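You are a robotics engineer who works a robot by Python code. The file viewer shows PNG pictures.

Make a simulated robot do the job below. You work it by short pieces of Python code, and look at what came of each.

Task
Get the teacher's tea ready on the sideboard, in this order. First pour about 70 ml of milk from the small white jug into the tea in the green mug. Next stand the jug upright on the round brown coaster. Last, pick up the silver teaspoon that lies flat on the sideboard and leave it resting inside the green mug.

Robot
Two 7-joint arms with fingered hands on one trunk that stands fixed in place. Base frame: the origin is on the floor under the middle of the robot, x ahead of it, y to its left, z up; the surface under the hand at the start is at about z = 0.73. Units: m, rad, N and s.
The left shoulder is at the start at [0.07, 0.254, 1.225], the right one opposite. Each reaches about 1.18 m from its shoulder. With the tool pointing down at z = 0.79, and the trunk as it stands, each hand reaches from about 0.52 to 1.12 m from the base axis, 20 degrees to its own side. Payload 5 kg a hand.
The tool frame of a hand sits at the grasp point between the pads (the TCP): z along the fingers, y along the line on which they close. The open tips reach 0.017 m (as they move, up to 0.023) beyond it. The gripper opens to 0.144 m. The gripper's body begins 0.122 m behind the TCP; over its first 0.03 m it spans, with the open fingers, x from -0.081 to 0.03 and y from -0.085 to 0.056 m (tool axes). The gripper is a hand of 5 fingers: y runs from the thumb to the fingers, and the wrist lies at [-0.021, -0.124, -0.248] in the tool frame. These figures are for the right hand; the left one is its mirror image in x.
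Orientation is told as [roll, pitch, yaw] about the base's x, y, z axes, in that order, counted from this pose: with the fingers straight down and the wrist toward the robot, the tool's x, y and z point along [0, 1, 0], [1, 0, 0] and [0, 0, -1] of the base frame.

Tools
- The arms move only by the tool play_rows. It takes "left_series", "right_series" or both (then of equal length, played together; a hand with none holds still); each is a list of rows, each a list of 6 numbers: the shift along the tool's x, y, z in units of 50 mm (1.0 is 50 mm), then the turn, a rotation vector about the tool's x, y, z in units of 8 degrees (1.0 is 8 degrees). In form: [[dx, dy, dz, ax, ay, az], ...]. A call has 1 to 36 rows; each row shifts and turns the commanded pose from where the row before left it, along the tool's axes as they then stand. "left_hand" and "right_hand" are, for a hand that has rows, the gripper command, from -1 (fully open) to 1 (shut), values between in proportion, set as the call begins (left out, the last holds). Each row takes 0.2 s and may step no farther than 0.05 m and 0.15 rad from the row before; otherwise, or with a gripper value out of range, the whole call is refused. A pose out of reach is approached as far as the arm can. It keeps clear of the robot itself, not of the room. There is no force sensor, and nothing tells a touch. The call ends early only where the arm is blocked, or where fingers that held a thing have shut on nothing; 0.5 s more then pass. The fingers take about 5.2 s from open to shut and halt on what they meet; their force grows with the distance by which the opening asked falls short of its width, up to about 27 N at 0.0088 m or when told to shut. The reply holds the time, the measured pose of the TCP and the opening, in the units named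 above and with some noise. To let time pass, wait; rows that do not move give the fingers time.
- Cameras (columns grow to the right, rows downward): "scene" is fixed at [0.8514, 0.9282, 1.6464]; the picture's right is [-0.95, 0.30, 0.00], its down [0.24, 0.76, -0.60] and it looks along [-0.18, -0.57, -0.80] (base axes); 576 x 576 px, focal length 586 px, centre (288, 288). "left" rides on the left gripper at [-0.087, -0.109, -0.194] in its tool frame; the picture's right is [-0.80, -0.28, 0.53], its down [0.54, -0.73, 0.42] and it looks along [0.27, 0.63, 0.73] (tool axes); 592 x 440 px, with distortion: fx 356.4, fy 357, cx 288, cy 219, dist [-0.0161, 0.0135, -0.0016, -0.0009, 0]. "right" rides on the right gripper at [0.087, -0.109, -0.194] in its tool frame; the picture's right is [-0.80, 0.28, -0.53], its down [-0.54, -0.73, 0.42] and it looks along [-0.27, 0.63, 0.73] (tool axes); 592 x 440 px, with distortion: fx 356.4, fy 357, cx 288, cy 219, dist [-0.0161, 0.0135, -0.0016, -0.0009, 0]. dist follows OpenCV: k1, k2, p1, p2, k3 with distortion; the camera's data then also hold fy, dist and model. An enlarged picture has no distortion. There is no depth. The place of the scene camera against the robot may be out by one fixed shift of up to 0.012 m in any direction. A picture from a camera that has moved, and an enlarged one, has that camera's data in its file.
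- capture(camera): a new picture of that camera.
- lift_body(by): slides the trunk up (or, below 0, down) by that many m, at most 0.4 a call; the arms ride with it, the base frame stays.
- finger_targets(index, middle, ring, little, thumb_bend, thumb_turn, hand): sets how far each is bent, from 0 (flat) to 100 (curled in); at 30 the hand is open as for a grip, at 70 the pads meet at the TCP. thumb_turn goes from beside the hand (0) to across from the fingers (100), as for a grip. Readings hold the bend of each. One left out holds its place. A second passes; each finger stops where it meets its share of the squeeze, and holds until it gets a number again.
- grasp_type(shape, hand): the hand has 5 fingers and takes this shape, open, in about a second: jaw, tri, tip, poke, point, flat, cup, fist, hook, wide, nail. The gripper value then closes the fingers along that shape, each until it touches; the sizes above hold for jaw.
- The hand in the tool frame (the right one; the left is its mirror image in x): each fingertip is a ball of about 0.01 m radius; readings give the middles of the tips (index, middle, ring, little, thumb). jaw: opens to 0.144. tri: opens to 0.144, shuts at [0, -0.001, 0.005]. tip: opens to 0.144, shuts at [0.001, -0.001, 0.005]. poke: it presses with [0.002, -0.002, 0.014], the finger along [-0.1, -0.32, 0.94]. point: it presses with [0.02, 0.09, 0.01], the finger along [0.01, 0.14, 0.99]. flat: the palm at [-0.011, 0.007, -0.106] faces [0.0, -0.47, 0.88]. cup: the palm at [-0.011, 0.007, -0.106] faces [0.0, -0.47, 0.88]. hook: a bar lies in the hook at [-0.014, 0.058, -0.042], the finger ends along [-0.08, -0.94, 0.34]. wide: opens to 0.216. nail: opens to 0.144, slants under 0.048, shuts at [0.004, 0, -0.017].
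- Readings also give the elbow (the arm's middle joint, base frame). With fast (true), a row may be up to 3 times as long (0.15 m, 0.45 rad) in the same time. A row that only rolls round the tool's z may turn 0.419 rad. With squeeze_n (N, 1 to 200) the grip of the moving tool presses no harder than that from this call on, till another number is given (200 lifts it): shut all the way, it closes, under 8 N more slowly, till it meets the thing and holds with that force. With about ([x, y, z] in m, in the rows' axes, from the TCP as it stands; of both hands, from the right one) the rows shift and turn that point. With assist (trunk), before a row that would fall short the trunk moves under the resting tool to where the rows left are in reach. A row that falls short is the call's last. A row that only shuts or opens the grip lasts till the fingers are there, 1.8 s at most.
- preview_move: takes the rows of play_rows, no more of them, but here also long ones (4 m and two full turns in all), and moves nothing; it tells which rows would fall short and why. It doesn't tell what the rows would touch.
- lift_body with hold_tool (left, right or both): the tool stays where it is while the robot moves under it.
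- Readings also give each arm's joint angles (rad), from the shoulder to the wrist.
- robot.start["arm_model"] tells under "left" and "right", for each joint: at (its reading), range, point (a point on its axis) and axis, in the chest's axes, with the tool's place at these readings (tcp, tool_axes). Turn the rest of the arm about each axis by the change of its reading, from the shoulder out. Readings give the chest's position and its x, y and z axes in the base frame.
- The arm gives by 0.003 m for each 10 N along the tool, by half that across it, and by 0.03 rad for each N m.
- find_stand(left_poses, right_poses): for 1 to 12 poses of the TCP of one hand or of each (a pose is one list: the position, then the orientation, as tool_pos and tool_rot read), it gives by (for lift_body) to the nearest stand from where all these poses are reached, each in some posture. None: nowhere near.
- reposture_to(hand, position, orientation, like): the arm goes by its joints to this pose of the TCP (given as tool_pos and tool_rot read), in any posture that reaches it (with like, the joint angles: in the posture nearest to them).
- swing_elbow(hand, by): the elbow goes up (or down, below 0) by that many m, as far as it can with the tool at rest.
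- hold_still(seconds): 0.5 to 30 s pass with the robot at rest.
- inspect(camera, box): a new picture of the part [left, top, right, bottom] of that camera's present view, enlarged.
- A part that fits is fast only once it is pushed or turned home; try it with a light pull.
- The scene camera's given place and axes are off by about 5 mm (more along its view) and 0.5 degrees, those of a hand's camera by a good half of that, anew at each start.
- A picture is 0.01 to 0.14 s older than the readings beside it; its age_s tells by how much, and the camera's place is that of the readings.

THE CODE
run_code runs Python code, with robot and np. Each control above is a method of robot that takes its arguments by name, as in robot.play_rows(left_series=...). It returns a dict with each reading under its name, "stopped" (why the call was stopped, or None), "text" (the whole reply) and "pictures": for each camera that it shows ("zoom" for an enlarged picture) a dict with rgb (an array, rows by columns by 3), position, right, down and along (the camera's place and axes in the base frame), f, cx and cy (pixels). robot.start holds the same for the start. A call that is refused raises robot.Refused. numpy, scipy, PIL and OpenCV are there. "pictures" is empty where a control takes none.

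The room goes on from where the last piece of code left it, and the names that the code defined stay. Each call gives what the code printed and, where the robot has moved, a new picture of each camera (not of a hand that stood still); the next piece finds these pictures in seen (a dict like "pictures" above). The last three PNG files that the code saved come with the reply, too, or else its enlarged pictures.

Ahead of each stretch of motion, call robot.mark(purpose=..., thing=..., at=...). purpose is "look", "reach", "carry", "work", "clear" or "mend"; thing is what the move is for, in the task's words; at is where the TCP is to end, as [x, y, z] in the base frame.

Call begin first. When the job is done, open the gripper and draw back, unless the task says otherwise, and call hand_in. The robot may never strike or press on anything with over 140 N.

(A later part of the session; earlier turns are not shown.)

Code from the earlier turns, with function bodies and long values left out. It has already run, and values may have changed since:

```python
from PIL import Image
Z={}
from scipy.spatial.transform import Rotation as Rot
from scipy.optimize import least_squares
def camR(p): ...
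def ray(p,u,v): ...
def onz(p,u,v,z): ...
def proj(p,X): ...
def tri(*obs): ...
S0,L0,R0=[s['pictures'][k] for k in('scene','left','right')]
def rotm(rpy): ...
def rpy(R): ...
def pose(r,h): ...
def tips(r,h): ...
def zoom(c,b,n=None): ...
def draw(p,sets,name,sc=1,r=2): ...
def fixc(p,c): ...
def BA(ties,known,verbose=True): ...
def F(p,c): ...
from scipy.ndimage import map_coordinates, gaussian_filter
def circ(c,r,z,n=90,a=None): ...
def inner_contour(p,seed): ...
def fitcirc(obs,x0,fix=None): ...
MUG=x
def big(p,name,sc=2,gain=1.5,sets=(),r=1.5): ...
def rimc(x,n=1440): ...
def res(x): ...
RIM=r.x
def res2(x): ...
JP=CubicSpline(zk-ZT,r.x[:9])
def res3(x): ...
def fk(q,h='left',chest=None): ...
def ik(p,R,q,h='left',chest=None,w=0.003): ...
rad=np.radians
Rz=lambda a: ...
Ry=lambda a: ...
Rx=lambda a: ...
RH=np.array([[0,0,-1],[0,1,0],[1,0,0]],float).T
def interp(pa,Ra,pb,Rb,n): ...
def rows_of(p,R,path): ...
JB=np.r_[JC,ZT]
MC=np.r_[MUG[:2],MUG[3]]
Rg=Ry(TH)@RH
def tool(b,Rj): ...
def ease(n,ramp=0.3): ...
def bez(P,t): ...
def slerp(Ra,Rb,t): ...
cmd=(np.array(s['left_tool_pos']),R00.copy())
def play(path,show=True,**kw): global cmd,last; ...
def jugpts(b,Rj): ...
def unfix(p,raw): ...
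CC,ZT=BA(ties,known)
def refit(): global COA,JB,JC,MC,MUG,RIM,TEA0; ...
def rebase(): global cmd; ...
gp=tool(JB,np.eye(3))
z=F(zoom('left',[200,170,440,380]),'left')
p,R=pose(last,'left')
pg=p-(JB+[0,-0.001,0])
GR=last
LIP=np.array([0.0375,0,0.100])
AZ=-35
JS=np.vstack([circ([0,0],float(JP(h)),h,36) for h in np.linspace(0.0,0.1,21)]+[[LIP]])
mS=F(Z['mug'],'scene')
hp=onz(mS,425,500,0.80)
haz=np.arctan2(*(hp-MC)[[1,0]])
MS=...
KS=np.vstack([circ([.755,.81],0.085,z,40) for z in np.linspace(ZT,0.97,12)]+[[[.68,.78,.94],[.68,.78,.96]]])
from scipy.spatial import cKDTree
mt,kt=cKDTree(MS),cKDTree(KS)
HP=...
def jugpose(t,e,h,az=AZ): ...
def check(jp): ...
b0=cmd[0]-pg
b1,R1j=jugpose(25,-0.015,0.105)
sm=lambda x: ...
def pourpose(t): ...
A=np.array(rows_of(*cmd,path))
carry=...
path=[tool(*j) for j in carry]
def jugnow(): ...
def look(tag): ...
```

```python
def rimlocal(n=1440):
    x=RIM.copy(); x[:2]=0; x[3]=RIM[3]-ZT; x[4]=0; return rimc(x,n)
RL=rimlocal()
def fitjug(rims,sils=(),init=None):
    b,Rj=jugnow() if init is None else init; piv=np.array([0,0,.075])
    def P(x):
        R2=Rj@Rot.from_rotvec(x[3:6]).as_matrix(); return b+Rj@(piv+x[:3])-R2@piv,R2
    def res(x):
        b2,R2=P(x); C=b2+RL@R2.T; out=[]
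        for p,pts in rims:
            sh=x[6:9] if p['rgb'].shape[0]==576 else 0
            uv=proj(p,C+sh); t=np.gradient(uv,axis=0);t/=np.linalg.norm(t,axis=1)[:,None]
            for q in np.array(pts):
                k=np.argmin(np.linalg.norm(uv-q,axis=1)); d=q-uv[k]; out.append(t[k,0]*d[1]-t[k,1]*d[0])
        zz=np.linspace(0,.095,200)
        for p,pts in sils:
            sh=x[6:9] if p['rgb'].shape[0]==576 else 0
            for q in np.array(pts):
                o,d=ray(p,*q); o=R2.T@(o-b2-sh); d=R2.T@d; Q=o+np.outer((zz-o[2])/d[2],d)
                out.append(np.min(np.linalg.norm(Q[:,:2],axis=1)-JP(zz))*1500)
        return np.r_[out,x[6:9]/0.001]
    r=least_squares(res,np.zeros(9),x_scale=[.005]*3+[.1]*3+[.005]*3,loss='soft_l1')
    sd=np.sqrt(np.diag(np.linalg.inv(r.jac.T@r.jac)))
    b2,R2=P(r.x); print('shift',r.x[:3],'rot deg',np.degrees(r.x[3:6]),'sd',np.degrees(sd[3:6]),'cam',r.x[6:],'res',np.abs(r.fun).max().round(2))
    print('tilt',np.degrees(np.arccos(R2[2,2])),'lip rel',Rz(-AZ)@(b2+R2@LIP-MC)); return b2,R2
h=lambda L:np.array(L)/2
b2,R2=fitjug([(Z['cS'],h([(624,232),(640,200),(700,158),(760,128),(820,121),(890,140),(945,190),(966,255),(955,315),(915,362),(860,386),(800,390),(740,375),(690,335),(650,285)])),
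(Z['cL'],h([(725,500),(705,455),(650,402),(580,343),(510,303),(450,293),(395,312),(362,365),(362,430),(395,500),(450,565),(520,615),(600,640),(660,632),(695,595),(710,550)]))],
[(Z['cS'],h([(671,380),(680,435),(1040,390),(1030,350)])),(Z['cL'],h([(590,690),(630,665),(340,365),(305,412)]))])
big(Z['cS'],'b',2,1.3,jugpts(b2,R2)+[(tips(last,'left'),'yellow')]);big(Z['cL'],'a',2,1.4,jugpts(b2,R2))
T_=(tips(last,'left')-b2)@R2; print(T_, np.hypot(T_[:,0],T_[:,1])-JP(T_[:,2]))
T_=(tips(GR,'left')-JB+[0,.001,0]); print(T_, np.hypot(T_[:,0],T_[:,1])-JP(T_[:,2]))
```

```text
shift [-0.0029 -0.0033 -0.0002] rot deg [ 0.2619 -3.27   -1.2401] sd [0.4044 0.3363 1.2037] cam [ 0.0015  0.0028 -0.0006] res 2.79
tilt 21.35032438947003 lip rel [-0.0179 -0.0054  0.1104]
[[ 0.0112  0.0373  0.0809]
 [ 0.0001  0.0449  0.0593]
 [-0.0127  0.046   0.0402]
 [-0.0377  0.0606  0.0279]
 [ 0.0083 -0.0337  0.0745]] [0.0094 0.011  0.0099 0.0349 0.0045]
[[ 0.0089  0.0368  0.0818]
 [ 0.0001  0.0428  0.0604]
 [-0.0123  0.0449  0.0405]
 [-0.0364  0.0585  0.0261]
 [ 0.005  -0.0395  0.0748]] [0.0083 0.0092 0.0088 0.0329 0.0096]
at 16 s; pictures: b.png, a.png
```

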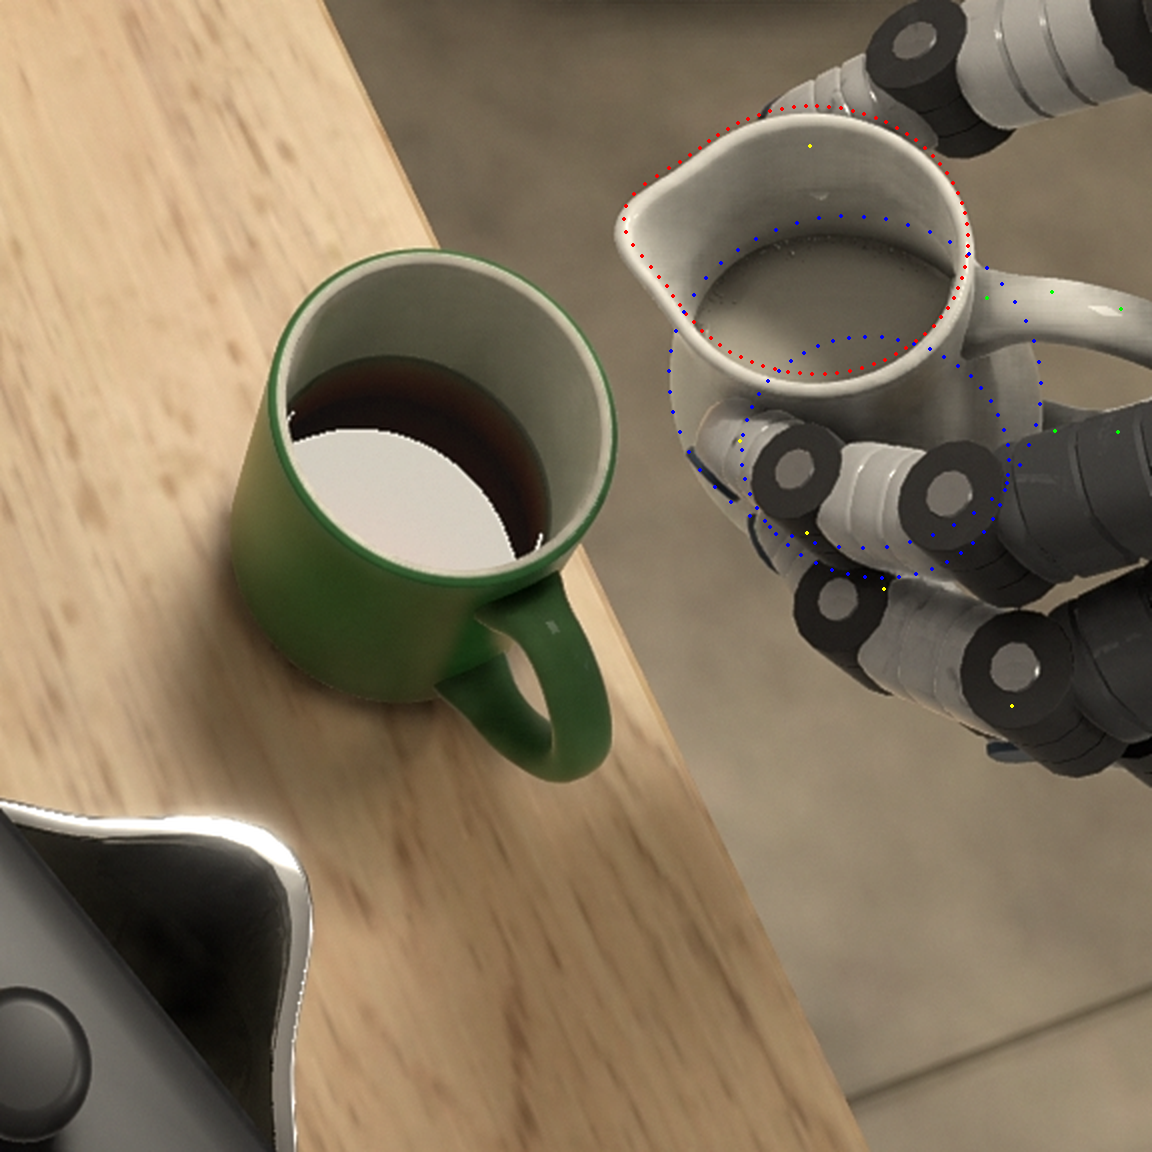

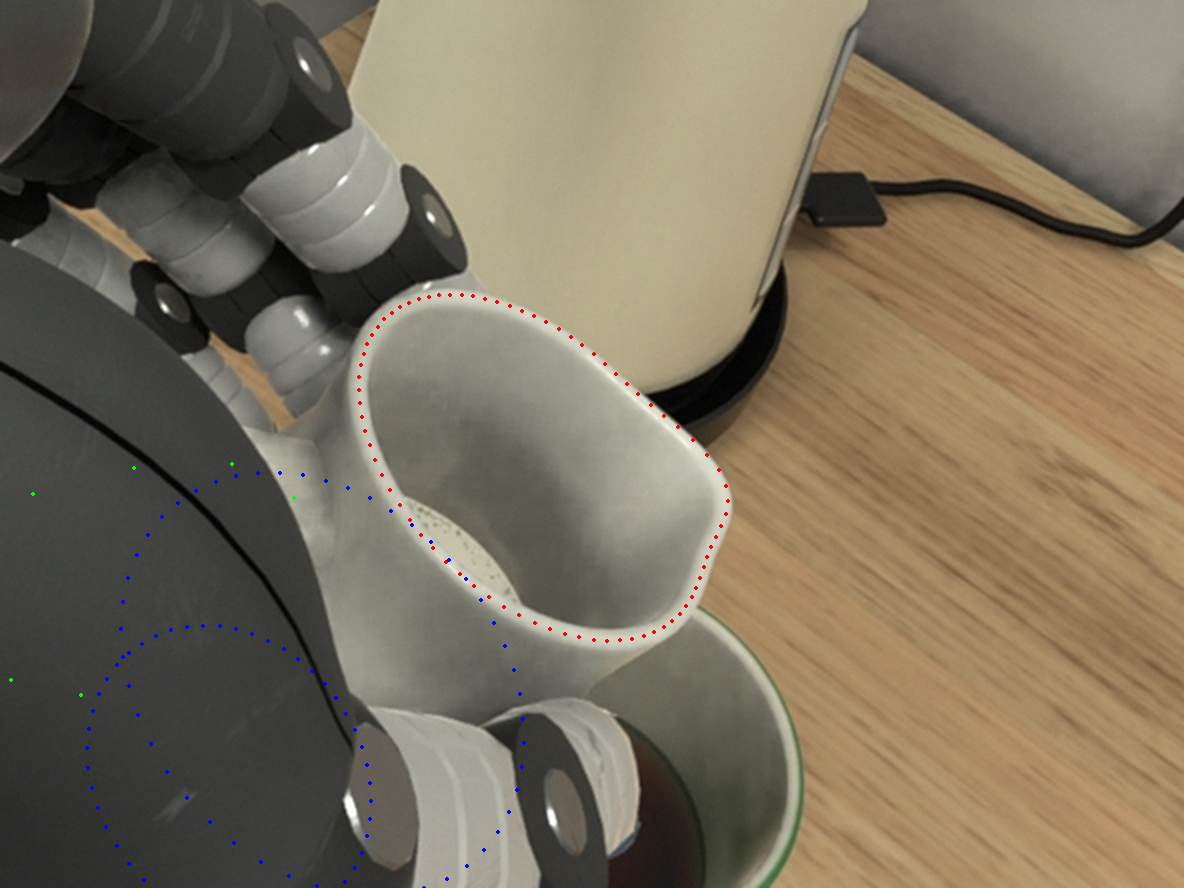

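```python
gL=h([(727,505),(708,462),(650,405),(580,338),(510,300),(460,291),(410,305),(384,350),(384,420),(412,490),(465,558),(535,610),(615,634),(670,625),(702,590),(713,550)])
def rimres(p,C,pts):
    uv=proj(p,C); t=np.gradient(uv,axis=0);t/=np.linalg.norm(t,axis=1)[:,None]; out=[]
    for q in pts:
        k=np.argmin(np.linalg.norm(uv-q,axis=1)); d=q-uv[k]; out.append(t[k,0]*d[1]-t[k,1]*d[0])
    return np.array(out)
r=least_squares(lambda x:rimres(fixc(Z['g_L'],np.r_[x,0,0,0]),JB+[0.0005,-.001,0]+RL,gL),np.zeros(3),x_scale=.005);print(r.x,r.fun.round(1))
NEAR=np.r_[r.x,0,0,0]
b2,R2=fitjug([(Z['cS'],h([(624,232),(640,200),(700,158),(760,128),(820,121),(890,140),(945,190),(966,255),(955,315),(915,362),(860,386),(800,390),(740,375),(690,335),(650,285)])),
(fixc(Z['cL'],NEAR),h([(725,500),(705,455),(650,402),(580,343),(510,303),(450,293),(395,312),(362,365),(362,430),(395,500),(450,565),(520,615),(600,640),(660,632),(695,595),(710,550)]))],
[(Z['cS'],h([(671,380),(680,435),(1040,390),(1030,350)])),(fixc(Z['cL'],NEAR),h([(590,690),(630,665),(340,365),(305,412)]))])
T_=(tips(last,'left')-b2)@R2; print(T_, np.hypot(T_[:,0],T_[:,1])-JP(T_[:,2]))
# automatic level reading on the far wall of the mug
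def level(p,azs,show=False):
    im=gaussian_filter(p['rgb'].astype(float),(0.8,0.8,0)); out=[]; strips=[]
    zz=np.arange(MC[2]-0.07,MC[2]-0.012,0.0001)
    for a in azs:
        rr=np.interp(zz,[MC[2]-0.055,MC[2]],[0.0347,0.036])
        uv=proj(p,np.c_[MC[0]+rr*np.cos(rad(a)),MC[1]+rr*np.sin(rad(a)),zz])
        c=np.array([map_coordinates(im[...,k],[uv[:,1],uv[:,0]],order=1) for k in range(3)]).T; strips.append(c)
        g=gaussian_filter(c[:,2],3,order=1); out.append(zz[np.argmax(np.abs(g))])
    if show: Image.fromarray(np.clip(np.array(strips).transpose(1,0,2)[::-1]*1.6,0,255).astype(np.uint8)).resize((600,580),Image.NEAREST).save('strip.png')
    return (np.array(out)-MC[2])*1000
z=F(zoom('scene',[360,420,456,516]),'scene'); Z['lev0']=z
AZS=np.arange(190,291,10); LV0=level(z,AZS); print(LV0.round(1))
```

```text
[ 0.0012 -0.0003  0.0019] [-0.2 -1.2  0.   1.9  1.5  0.7 -0.5 -2.5 -0.4  1.4  2.   1.2 -0.9 -0.9  0.2  0. ]
shift [-0.0015 -0.0027  0.0002] rot deg [ 0.1276 -3.1625 -1.0998] sd [0.3964 0.3321 1.175 ] cam [ 0.      0.0031 -0.0002] res 3.09
tilt 21.458441642664017 lip rel [-0.0165 -0.0046  0.1101]
[[ 0.0099  0.0366  0.0807]
 [-0.0012  0.0443  0.0591]
 [-0.0139  0.0454  0.04  ]
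 [-0.0389  0.0601  0.0277]
 [ 0.0068 -0.0344  0.0741]] [0.0084 0.0103 0.0097 0.0352 0.0048]
[-53.9 -53.9 -53.9 -53.9 -53.9 -53.7 -53.6 -53.7 -53.8 -53.7 -53.3]
at 16 s; pictures: 043_zoom.png
```

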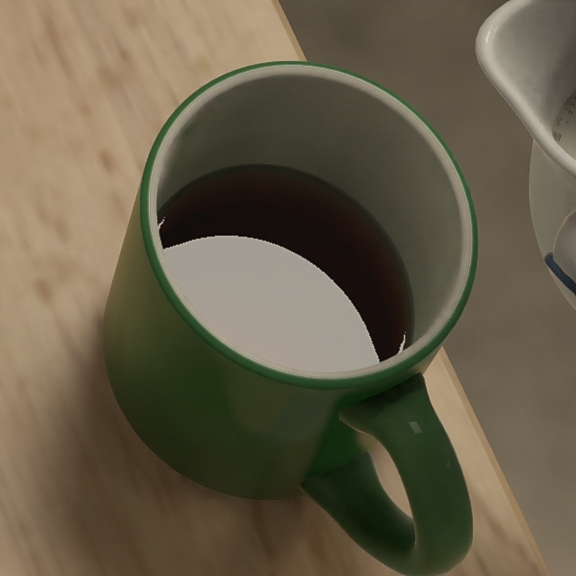

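```python
def setgrasp(b2,R2):
    global pg,Rg
    p,R=pose(last,'left'); pg=R2.T@(p-b2); Rg=R2.T@R; print('pg',pg,'Rg',np.degrees(Rot.from_matrix(Rg@RH.T).as_rotvec()))
setgrasp(b2+[0,0.002,0],R2)
def blendpath(path,start):
    # fade out the gap between the commanded pose and the path's own start
    dp=cmd[0]-start[0]; dr=Rot.from_matrix(cmd[1]@start[1].T).as_rotvec(); w=1-ease(len(path))
    return [(P+dp*k,Rot.from_rotvec(dr*k).as_matrix()@RR) for (P,RR),k in zip(path,w)]
path=blendpath([tool(*pourpose(25+27*t)) for t in ease(12)],tool(*pourpose(25)))
robot.mark(purpose='work',thing='pour milk from the small white jug into the green mug',at=[float(v) for v in tool(*pourpose(70))[0]])
r=play(path); look('d')
```

```text
pg [0.0031 0.002  0.0765] Rg [-0.3188 23.1619  1.068 ]
stopped None clock 18.6 pos [0.5466 0.7159 0.8751] err [-0.0002 -0.0007  0.0007] rot err deg [ 0.12 -0.22  0.05]
left_grip_width 0.0536
left_bend [57.0, 54.0, 57.0, 45.0, 55.0, 100.0]
left_fingertips [[-0.0076, 0.0328, 0.0061], [0.0152, 0.0389, 0.0045], [0.0388, 0.0345, -0.0007], [0.0596, 0.0576, -0.0166], [0.0011, -0.0368, 0.0042]]
left_joint angles [-0.805, 1.159, 0.777, 2.044, 0.742, -1.168, 1.326]
left_elbow [-0.0313, 0.6908, 1.0928]
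chest position [0.0061, 0.0043, 1.2248]
tilt 51.891860656821294 lip rel [-0.0121 -0.0006  0.0376]
at 19 s; pictures: scene, left, b.png, a.png
```

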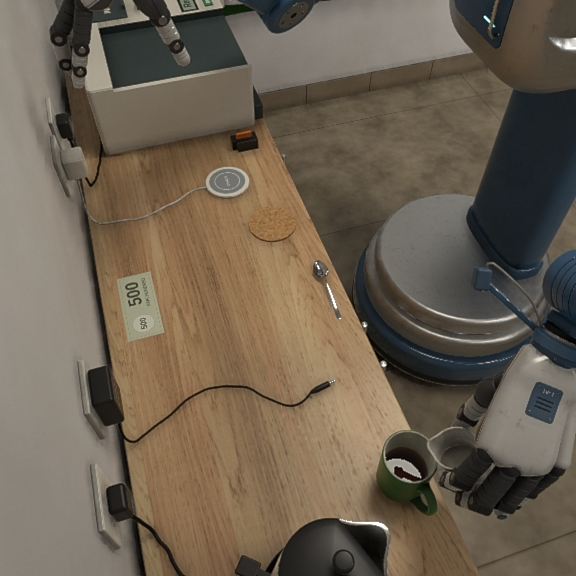

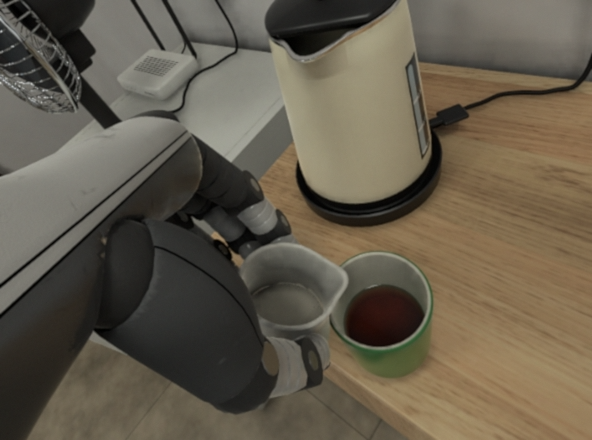

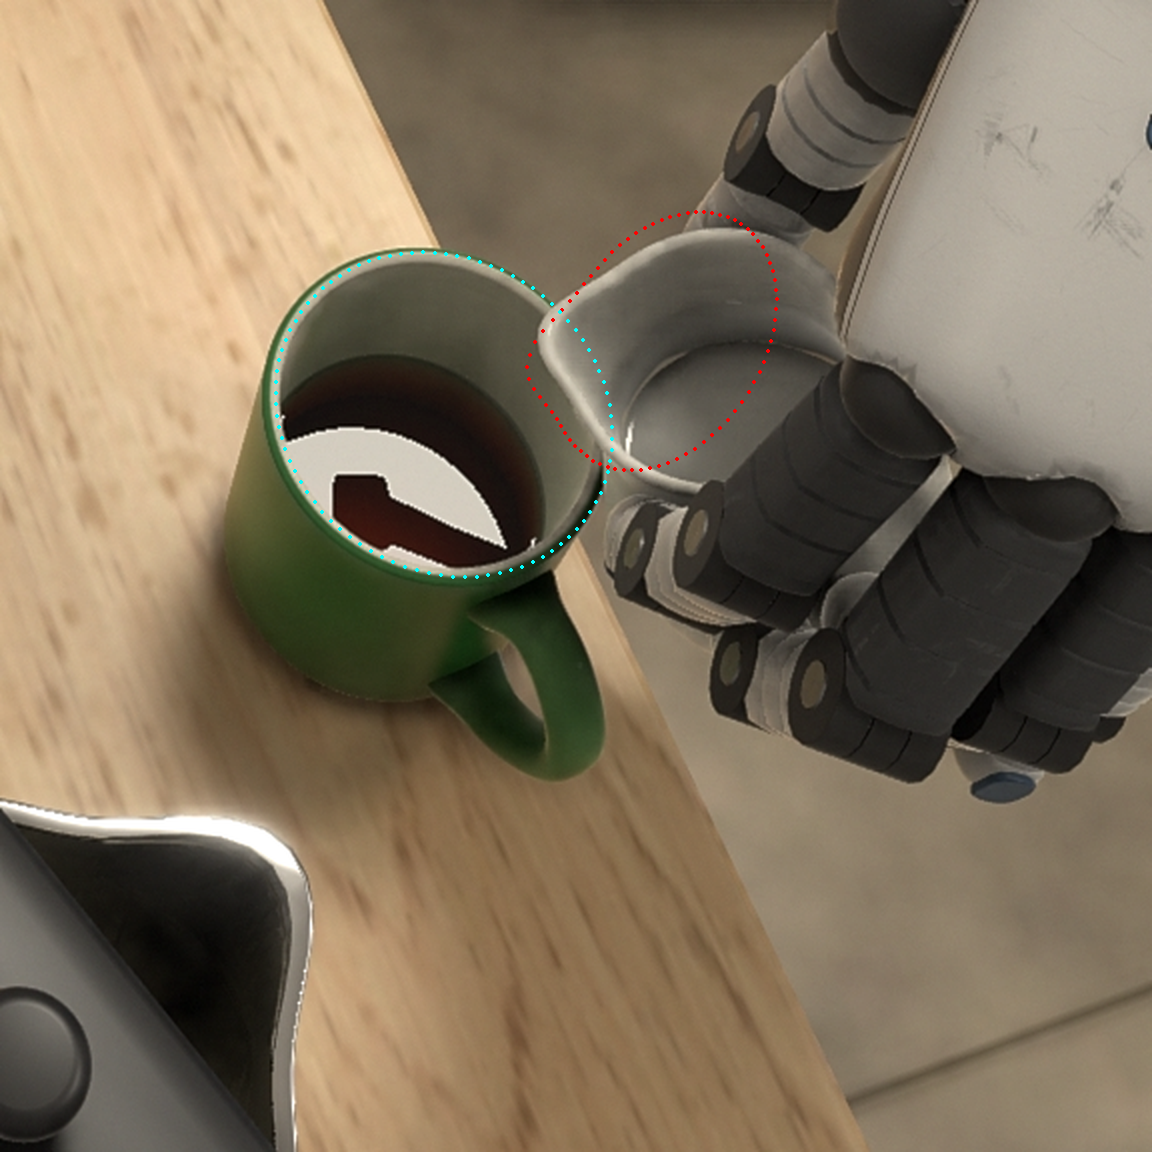

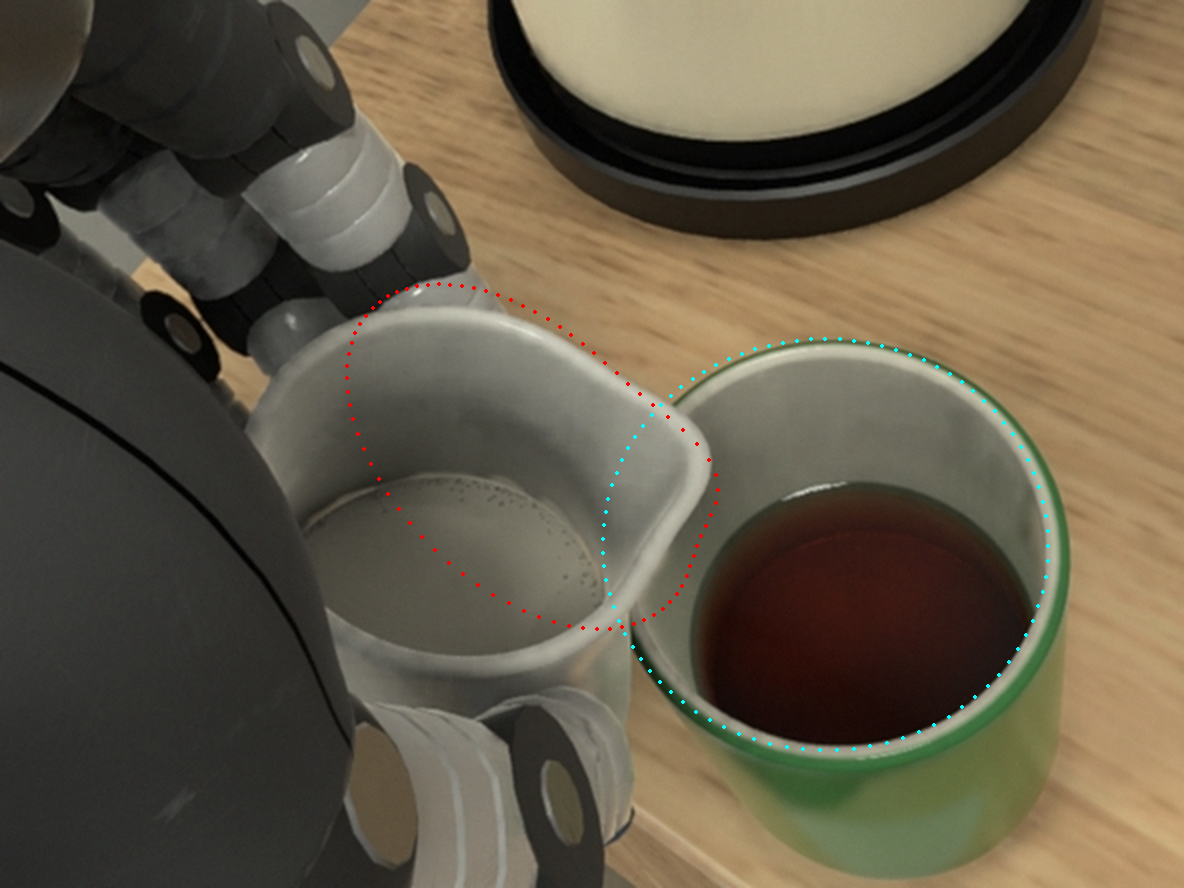

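```python
b,Rj=jugnow(); piv=np.array([0,0,.072]); Ri=Rj@Ry(-24); bi=b+Rj@piv-Ri@piv
dL=fixc(Z['dL'],NEAR)
b2,R2=fitjug([(Z['dS'],h([(547,335),(565,305),(620,268),(680,238),(740,232),(795,252),(830,285),(570,390),(600,440),(640,473),(690,488)])),
(dL,h([(703,460),(680,420),(620,380),(550,338),(480,316),(410,314),(340,333),(285,375),(255,425),(335,625),(390,652),(470,664),(550,650),(615,610),(660,545),(690,500)]))],
[(dL,h([(631,660),(628,720)]))],init=(bi,Ri))
T_=(tips(last,'left')-b2)@R2; print(T_, np.hypot(T_[:,0],T_[:,1])-JP(T_[:,2]))
print('jug ypr',Rot.from_matrix(R2).as_euler('ZYX',degrees=True),'gap to mug',mt.query(b2+JS@R2.T)[0].min())
look('e'); 
big(Z['eS'],'b',2,1.3,jugpts(b2,R2)+[(tips(last,'left'),'yellow')]);big(fixc(Z['eL'],NEAR),'a',2,1.4,jugpts(b2,R2))
rr=robot.capture(camera='left'); print(rr['text'])
```

```text
shift [ 0.003   0.0002 -0.0067] rot deg [-0.2042 -1.6847 -4.6847] sd [0.5304 0.4456 0.7818] cam [-0.0006  0.0014 -0.0002] res 1.88
tilt 26.216843963365477 lip rel [-0.0117 -0.0034  0.051 ]
[[ 0.0081  0.0356  0.0824]
 [-0.0107  0.04    0.0687]
 [-0.0313  0.0336  0.057 ]
 [-0.0596  0.054   0.0555]
 [ 0.0073 -0.0344  0.0773]] [0.0069 0.0099 0.0115 0.0457 0.0054]
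jug ypr [-40.0559  26.1208  -2.3246] gap to mug 0.00047759013561996433
tilt 51.891860656821294 lip rel [-0.0121 -0.0006  0.0376]
taken
at 19 s; pictures: b.png, a.png
```

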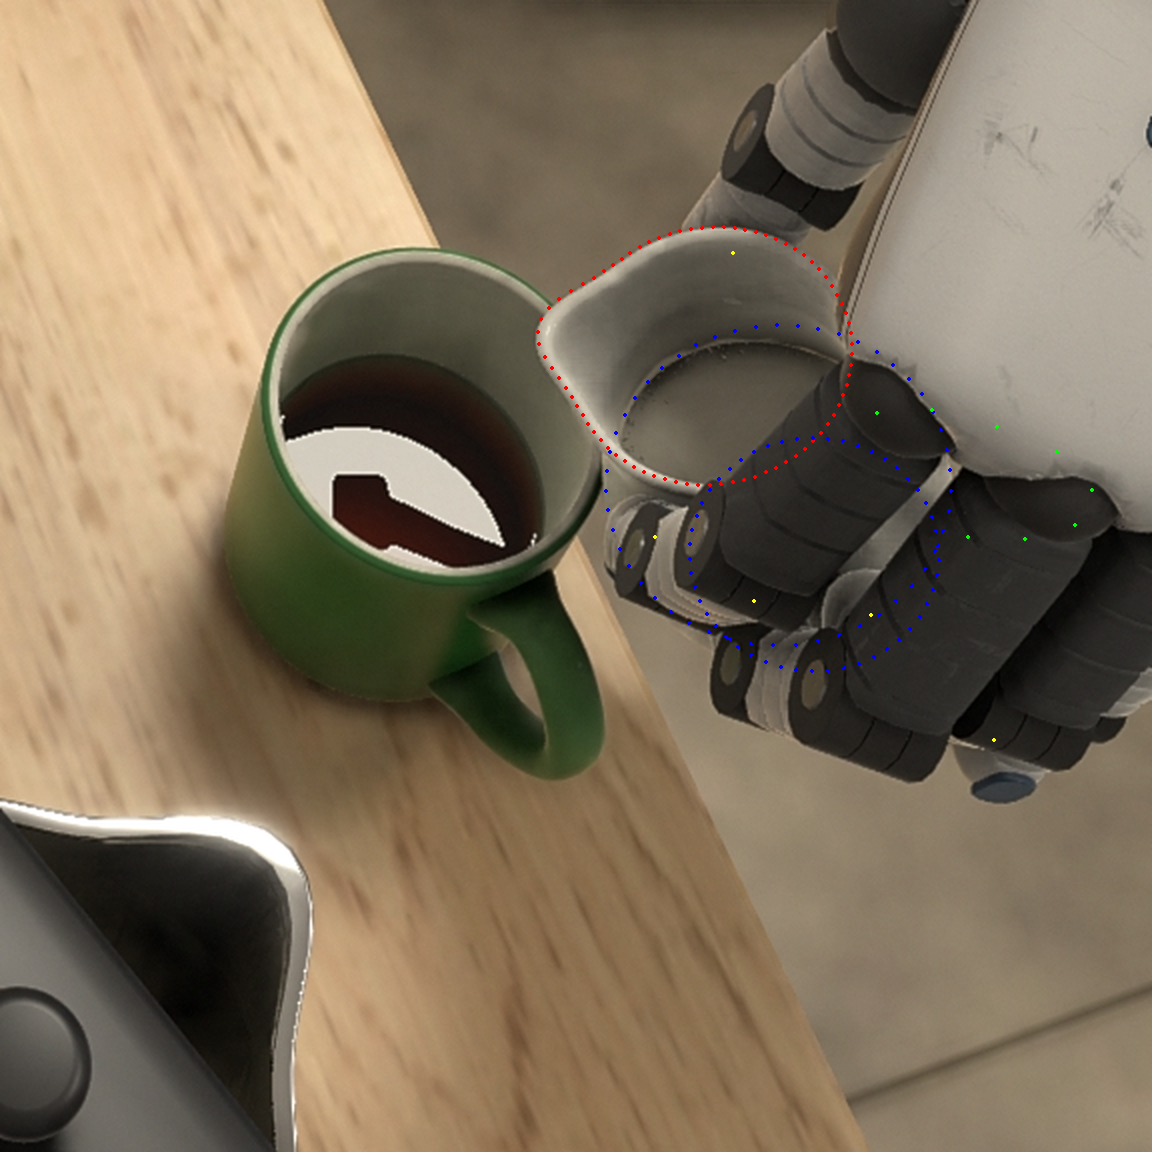

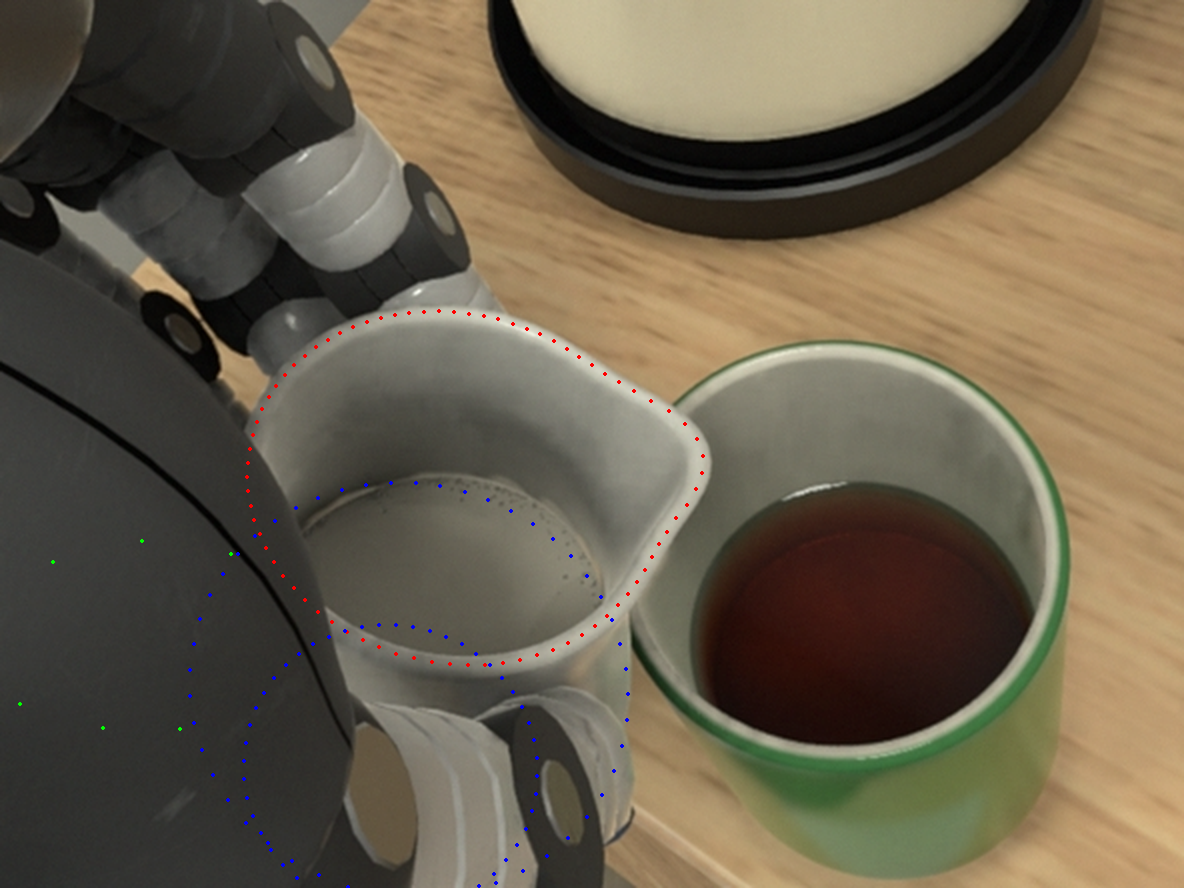

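```python
setgrasp(b2,R2); old=(pg.copy(),Rg.copy())
S1=F(S0,'scene'); print('cable',[onz(S1,u,v,ZT+.003)[:2] for u,v in[(334,381),(292,405),(240,386),(205,390),(135,441)]])
SET=np.array([0.72,0.365,ZT]); AS=-10
bc=cmd[0]-cmd[1]@Rg.T@pg; Rc=cmd[1]@Rg.T
back=[(bez([bc,bc+[-0.004,0.003,0.16],[0.62,0.56,0.91],[0.715,0.375,0.87],SET+[0,0,0.018]],t),slerp(Rc,Rz(AS),sm((t-.04)/.7))) for t in ease(24)]
check(back[:16])
pathB=[tool(*j) for j in back]
pg=np.array([0.001,0,0.048]); Rg=Ry(45)@RH
for az in(-35,-45,-55):
    pp=lambda t:tool(*jugpose(t,-.012,.03,az))
    way=pathB[1::2]+[tool(SET,Rz(AS)),tool(SET+[-.04,.08,.12],Rz(AS)),tool(*jugpose(20,-.015,.11,az)),pp(50),pp(60),pp(66),pp(70),pp(74),pp(78),pp(84),pp(90)]
    print(az,len(way),robot.preview_move(left_series=rows_of(*cmd,way))['text'])
    q=np.array(last['left_joint angles'])
    for t in(40,50,60,72,80):
        q,e=ik(*pp(t),q); 
        if t>70: print('  ',t,q.round(2),round(e,4),fk(q)[2][3].round(2),fk(q)[2][5].round(2))
pg,Rg=old
```

```text
pg [0.0017 0.002  0.0816] Rg [-1.8144 48.8196  5.6491]
cable [array([0.6288, 0.4949]), array([0.7116, 0.5153]), array([0.7853, 0.4542]), array([0.8441, 0.4431]), array([0.9722, 0.4973])]
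[0.515 0.737 0.806] tilt 26 jug-mug 0.001 hand-mug 0.04 kettle 0.08
[0.515 0.736 0.816] tilt 26 jug-mug 0.004 hand-mug 0.05 kettle 0.08
[0.515 0.734 0.831] tilt 26 jug-mug 0.012 hand-mug 0.064 kettle 0.08
[0.518 0.73  0.849] tilt 26 jug-mug 0.021 hand-mug 0.081 kettle 0.079
[0.523 0.721 0.866] tilt 25 jug-mug 0.03 hand-mug 0.096 kettle 0.079
[0.531 0.707 0.881] tilt 24 jug-mug 0.044 hand-mug 0.109 kettle 0.079
[0.542 0.688 0.893] tilt 21 jug-mug 0.057 hand-mug 0.119 kettle 0.083
[0.554 0.666 0.9  ] tilt 19 jug-mug 0.065 hand-mug 0.126 kettle 0.089
[0.568 0.642 0.904] tilt 16 jug-mug 0.071 hand-mug 0.132 kettle 0.097
[0.584 0.615 0.904] tilt 13 jug-mug 0.077 hand-mug 0.13 kettle 0.108
[0.6   0.587 0.901] tilt 10 jug-mug 0.084 hand-mug 0.126 kettle 0.12
[0.616 0.557 0.896] tilt 7 jug-mug 0.096 hand-mug 0.123 kettle 0.136
[0.632 0.528 0.889] tilt 5 jug-mug 0.115 hand-mug 0.12 kettle 0.153
[0.648 0.499 0.879] tilt 3 jug-mug 0.138 hand-mug 0.124 kettle 0.173
[0.663 0.472 0.868] tilt 1 jug-mug 0.164 hand-mug 0.133 kettle 0.193
[0.677 0.446 0.854] tilt 0 jug-mug 0.187 hand-mug 0.147 kettle 0.212
-35 23 every row is in reach
left fingertips at the last pose, as now bent (base frame): [[0.556, 0.746, 0.882], [0.546, 0.761, 0.9], [0.533, 0.764, 0.92], [0.544, 0.785, 0.947], [0.512, 0.691, 0.889]]
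   72 [-0.94  1.7   0.61  1.92  0.82 -1.58  1.37] 0.0 [0.15 0.72 1.25] [0.53 0.57 1.1 ]
   80 [-0.98  1.82  0.6   1.88  0.87 -1.65  1.37] 0.0 [0.2  0.7  1.27] [0.56 0.55 1.1 ]
-45 23 every row is in reach
left fingertips at the last pose, as now bent (base frame): [[0.567, 0.751, 0.883], [0.56, 0.767, 0.9], [0.547, 0.772, 0.92], [0.562, 0.791, 0.947], [0.515, 0.704, 0.89]]
   72 [-0.94  1.62  0.65  1.95  0.72 -1.49  1.2 ] 0.0 [0.12 0.72 1.23] [0.52 0.58 1.1 ]
   80 [-0.98  1.73  0.63  1.92  0.74 -1.57  1.21] 0.0 [0.17 0.71 1.25] [0.54 0.56 1.1 ]
-55 23 every row is in reach
left fingertips at the last pose, as now bent (base frame): [[0.579, 0.754, 0.883], [0.575, 0.77, 0.9], [0.563, 0.778, 0.92], [0.581, 0.794, 0.947], [0.519, 0.717, 0.89]]
   72 [-0.94  1.55  0.68  1.96  0.66 -1.38  1.02] 0.0 [0.1  0.72 1.21] [0.5 0.6 1.1]
   80 [-0.98  1.65  0.65  1.96  0.64 -1.47  1.05] 0.0 [0.14 0.72 1.24] [0.52 0.57 1.1 ]
at 19 s; pictures: scene
```

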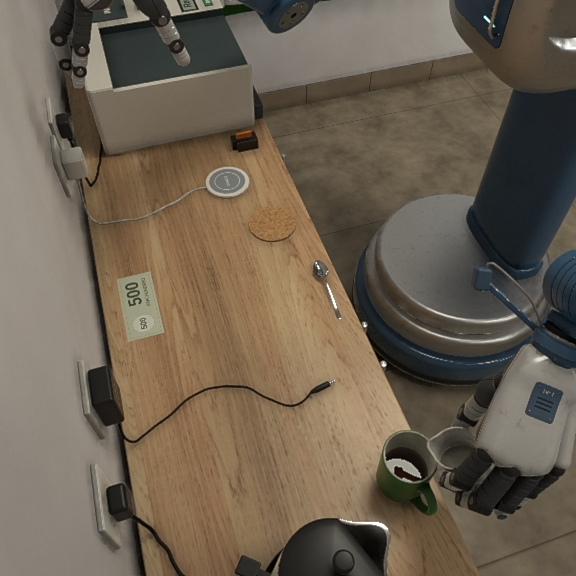

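```python
SET=np.array([0.72,0.37,ZT]); AS=-20
back=[(bez([bc,bc+[-0.010,0.007,0.15],[0.62,0.56,0.90],[0.715,0.38,0.87],SET+[0,0,0.018]],t),slerp(Rc,Rz(AS),sm((t-.02)/.6))) for t in ease(22)]
robot.mark(purpose='mend',thing='small white jug',at=[float(v) for v in tool(SET,Rz(AS))[0]])
r=play([tool(*j) for j in back])
def look2(tag,half=65):
    b,Rj=jugnow(); sets=jugpts(b,Rj); u,v=proj(F(S0,'scene'),b+Rj@[-.015,0,.05])[0]
    z=F(zoom('scene',[u-half,v-half,u+half,v+half]),'scene'); Z[tag+'S']=z; big(z,'b',2,1.3,sets+[(tips(last,'left'),'yellow')])
    z=fixc(F(zoom('left',[200,170,440,380]),'left'),NEAR); Z[tag+'L']=z; big(z,'a',2,1.4,sets)
look2('f')
```

```text
stopped None clock 25.8 pos [0.7218 0.3694 0.8329] err [-0.0004 -0.0019  0.0032] rot err deg [-0.02  0.04 -0.2 ]
left_grip_width 0.0519
left_bend [57.0, 54.0, 60.0, 44.0, 55.0, 100.0]
left_fingertips [[-0.0076, 0.0328, 0.0061], [0.0155, 0.0393, 0.0058], [0.039, 0.0301, 0.0003], [0.0596, 0.0576, -0.0166], [-0.0009, -0.0373, 0.0038]]
left_joint angles [0.161, 0.541, -0.281, 2.145, -0.195, -1.576, 1.913]
left_elbow [0.167, 0.4879, 0.8298]
chest position [0.0062, 0.0028, 1.2246]
at 26 s; pictures: scene, left, b.png, a.png
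```

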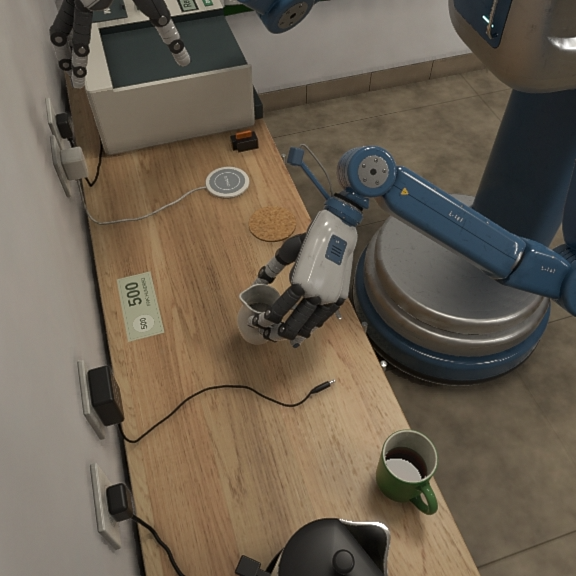

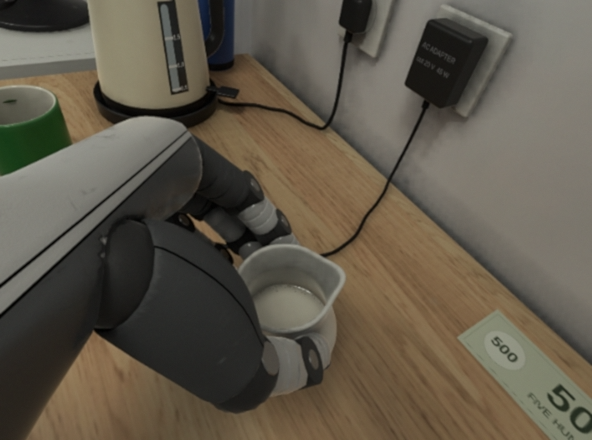

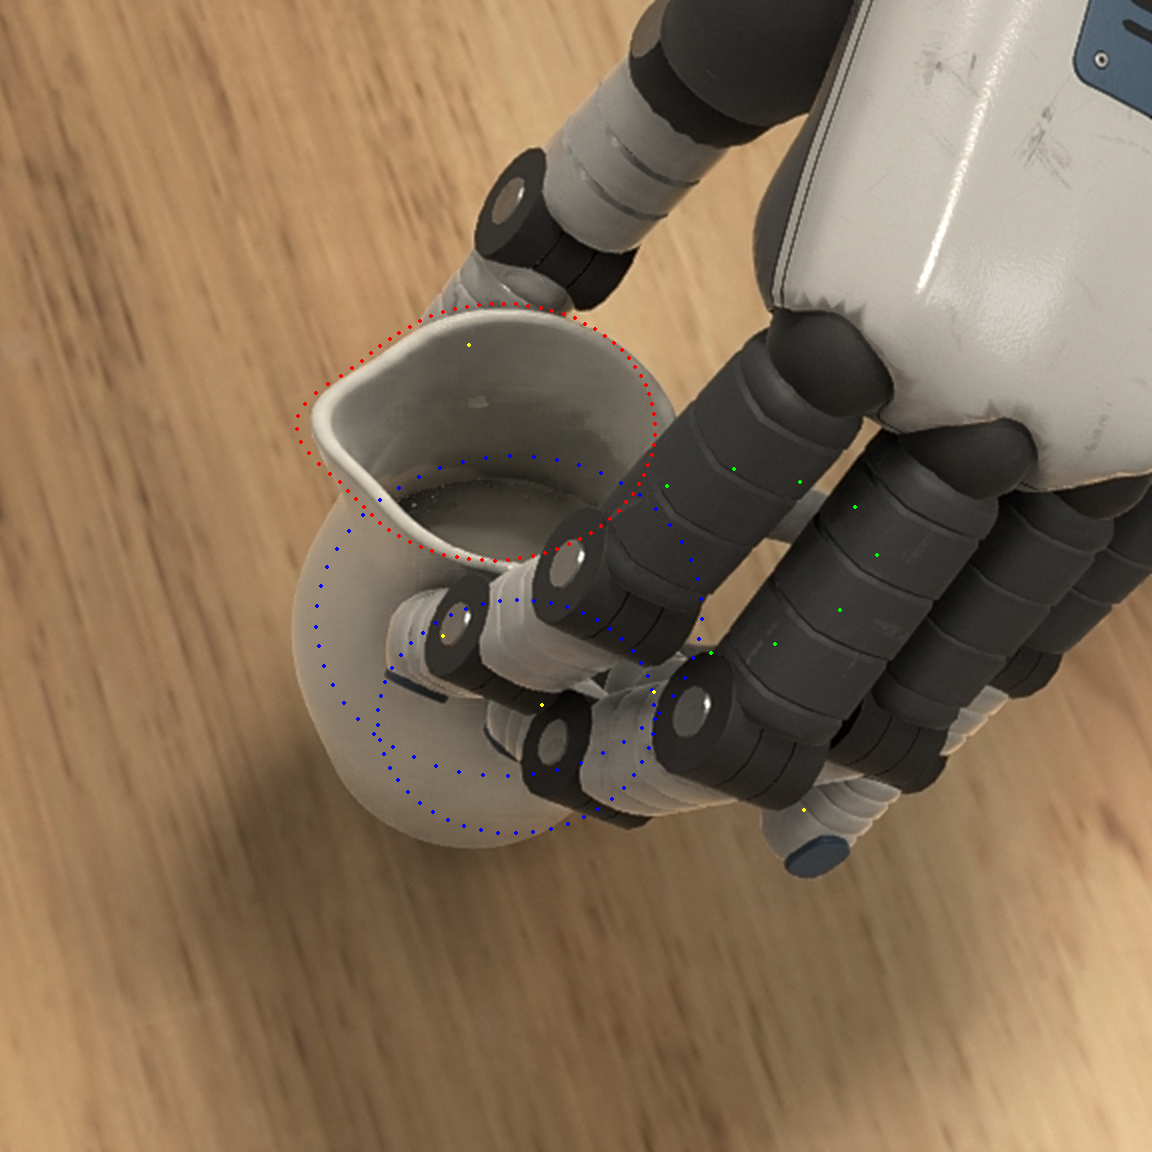

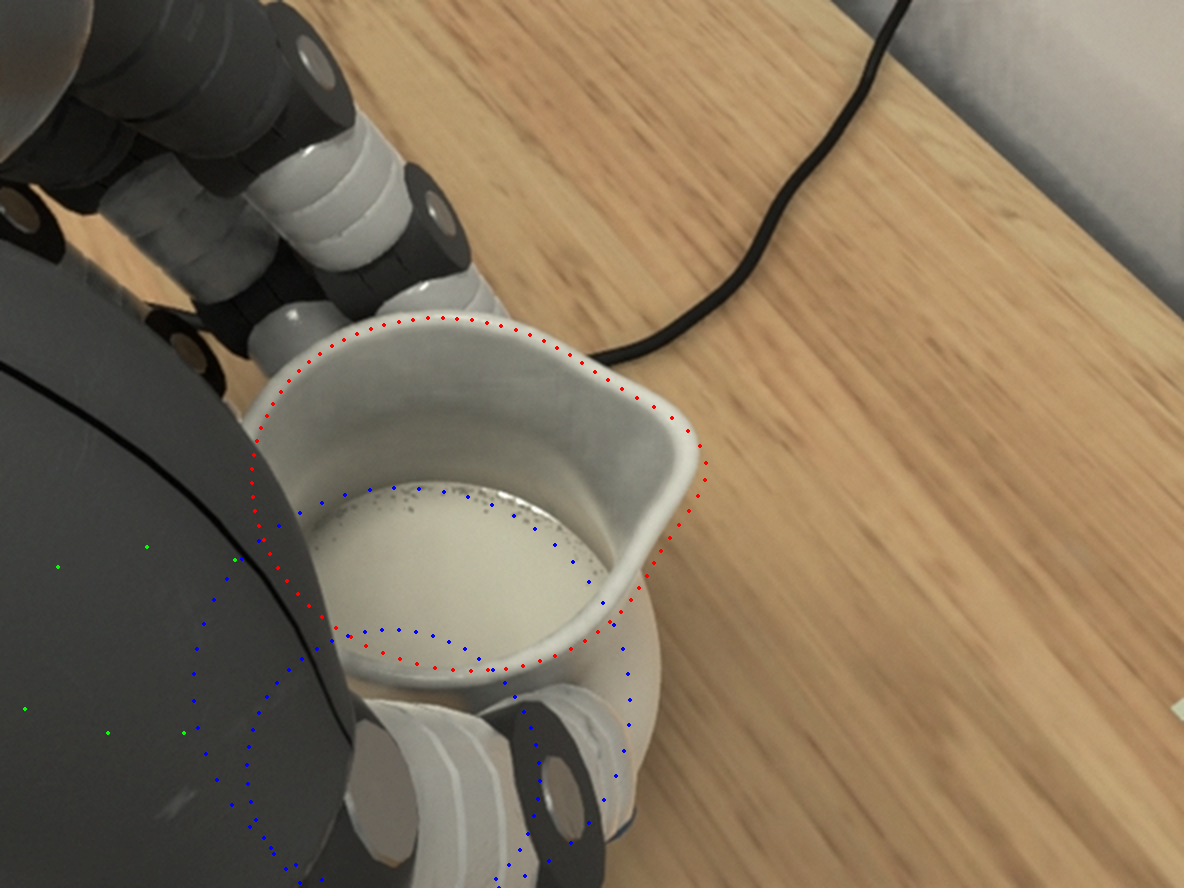

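```python
b2,R2=fitjug([(Z['fS'],h([(322,415),(340,388),(400,350),(450,322),(510,314),(580,328),(635,365),(665,410),(335,455),(380,505),(430,545),(500,568)])),
(Z['fL'],h([(689,452),(665,412),(600,375),(540,340),(470,319),(410,318),(340,337),(285,378),(255,420),(345,660),(400,678),(470,679),(540,657),(600,612),(645,545),(675,492)]))],
[(Z['fS'],h([(345,497),(308,555),(292,630),(305,705),(340,770),(390,825),(470,848),(550,825)])),(Z['fL'],h([(643,575),(658,630),(659,700),(640,770)]))])
T_=(tips(last,'left')-b2)@R2; print(T_, np.hypot(T_[:,0],T_[:,1])-JP(T_[:,2]))
print('jug ypr',Rot.from_matrix(R2).as_euler('ZYX',degrees=True),b2, 'lowest',(b2+JS@R2.T)[:,2].min())
setgrasp(b2,R2)
```

```text
shift [ 0.0003  0.0008 -0.0009] rot deg [ 1.3854 -7.788   0.6293] sd [0.2772 0.2659 0.7425] cam [-0.0006  0.0011 -0.0005] res 2.1
tilt 7.874657708792479 lip rel [ 0.3222 -0.1751  0.0303]
[[ 0.0091  0.0348  0.0813]
 [-0.0108  0.0396  0.0688]
 [-0.0326  0.0285  0.0605]
 [-0.0614  0.0535  0.0634]
 [ 0.0085 -0.0356  0.0795]] [0.0065 0.0096 0.0097 0.0485 0.0069]
jug ypr [-19.6578  -7.7647   1.3151] [0.7303 0.367  0.7511] lowest 0.7473420163758967
pg [0.0024 0.0013 0.0822] Rg [-2.4829 56.6749  4.628 ]
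at 26 s; pictures: none, as the robot has not moved
```

```python
SET=np.array([0.722,0.369,ZT]); tgt=tool(SET,Rz(AS))
robot.mark(purpose='mend',thing='small white jug',at=[float(v) for v in tgt[0]])
path=[(cmd[0]+(tgt[0]-cmd[0])*t,slerp(cmd[1],tgt[1],sm(t/.75))) for t in ease(6)]
r=play(path)
print(jugnow()[0])
if abs(jugnow()[0][2]-ZT)<0.0025:
    r=play([cmd]*4,left_hand=-0.36)
look2('h')
```

```text
stopped None clock 27.3 pos [0.7248 0.3673 0.8129] err [ 0.0001 -0.0021  0.0006] rot err deg [ 0.03 -0.07  0.07]
left_grip_width 0.0519
left_bend [57.0, 54.0, 60.0, 44.0, 55.0, 100.0]
left_fingertips [[-0.0076, 0.0328, 0.0061], [0.0155, 0.0393, 0.0058], [0.039, 0.0301, 0.0003], [0.0596, 0.0576, -0.0166], [-0.0009, -0.0373, 0.0038]]
left_joint angles [0.227, 0.524, -0.305, 2.086, -0.143, -1.676, 1.827]
left_elbow [0.1959, 0.4785, 0.8324]
chest position [0.0063, 0.0027, 1.2246]
[0.7222 0.3669 0.7307]
stopped None clock 30.0 pos [0.7245 0.3674 0.8134] err [-0.0002 -0.002   0.0011] rot err deg [ 0.03 -0.07  0.07]
left_grip_width 0.0985
left_bend [43.0, 43.0, 43.0, 37.0, 43.0, 99.0]
left_fingertips [[-0.0093, 0.0589, 0.0058], [0.016, 0.0584, 0.0061], [0.0392, 0.0609, 0.0002], [0.0605, 0.0704, -0.0214], [-0.0001, -0.0601, 0.0041]]
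left_joint angles [0.227, 0.525, -0.304, 2.087, -0.143, -1.676, 1.827]
left_elbow [0.1959, 0.4785, 0.8324]
chest position [0.006, 0.0026, 1.2246]
at 30 s; pictures: scene, left, b.png, a.png
```

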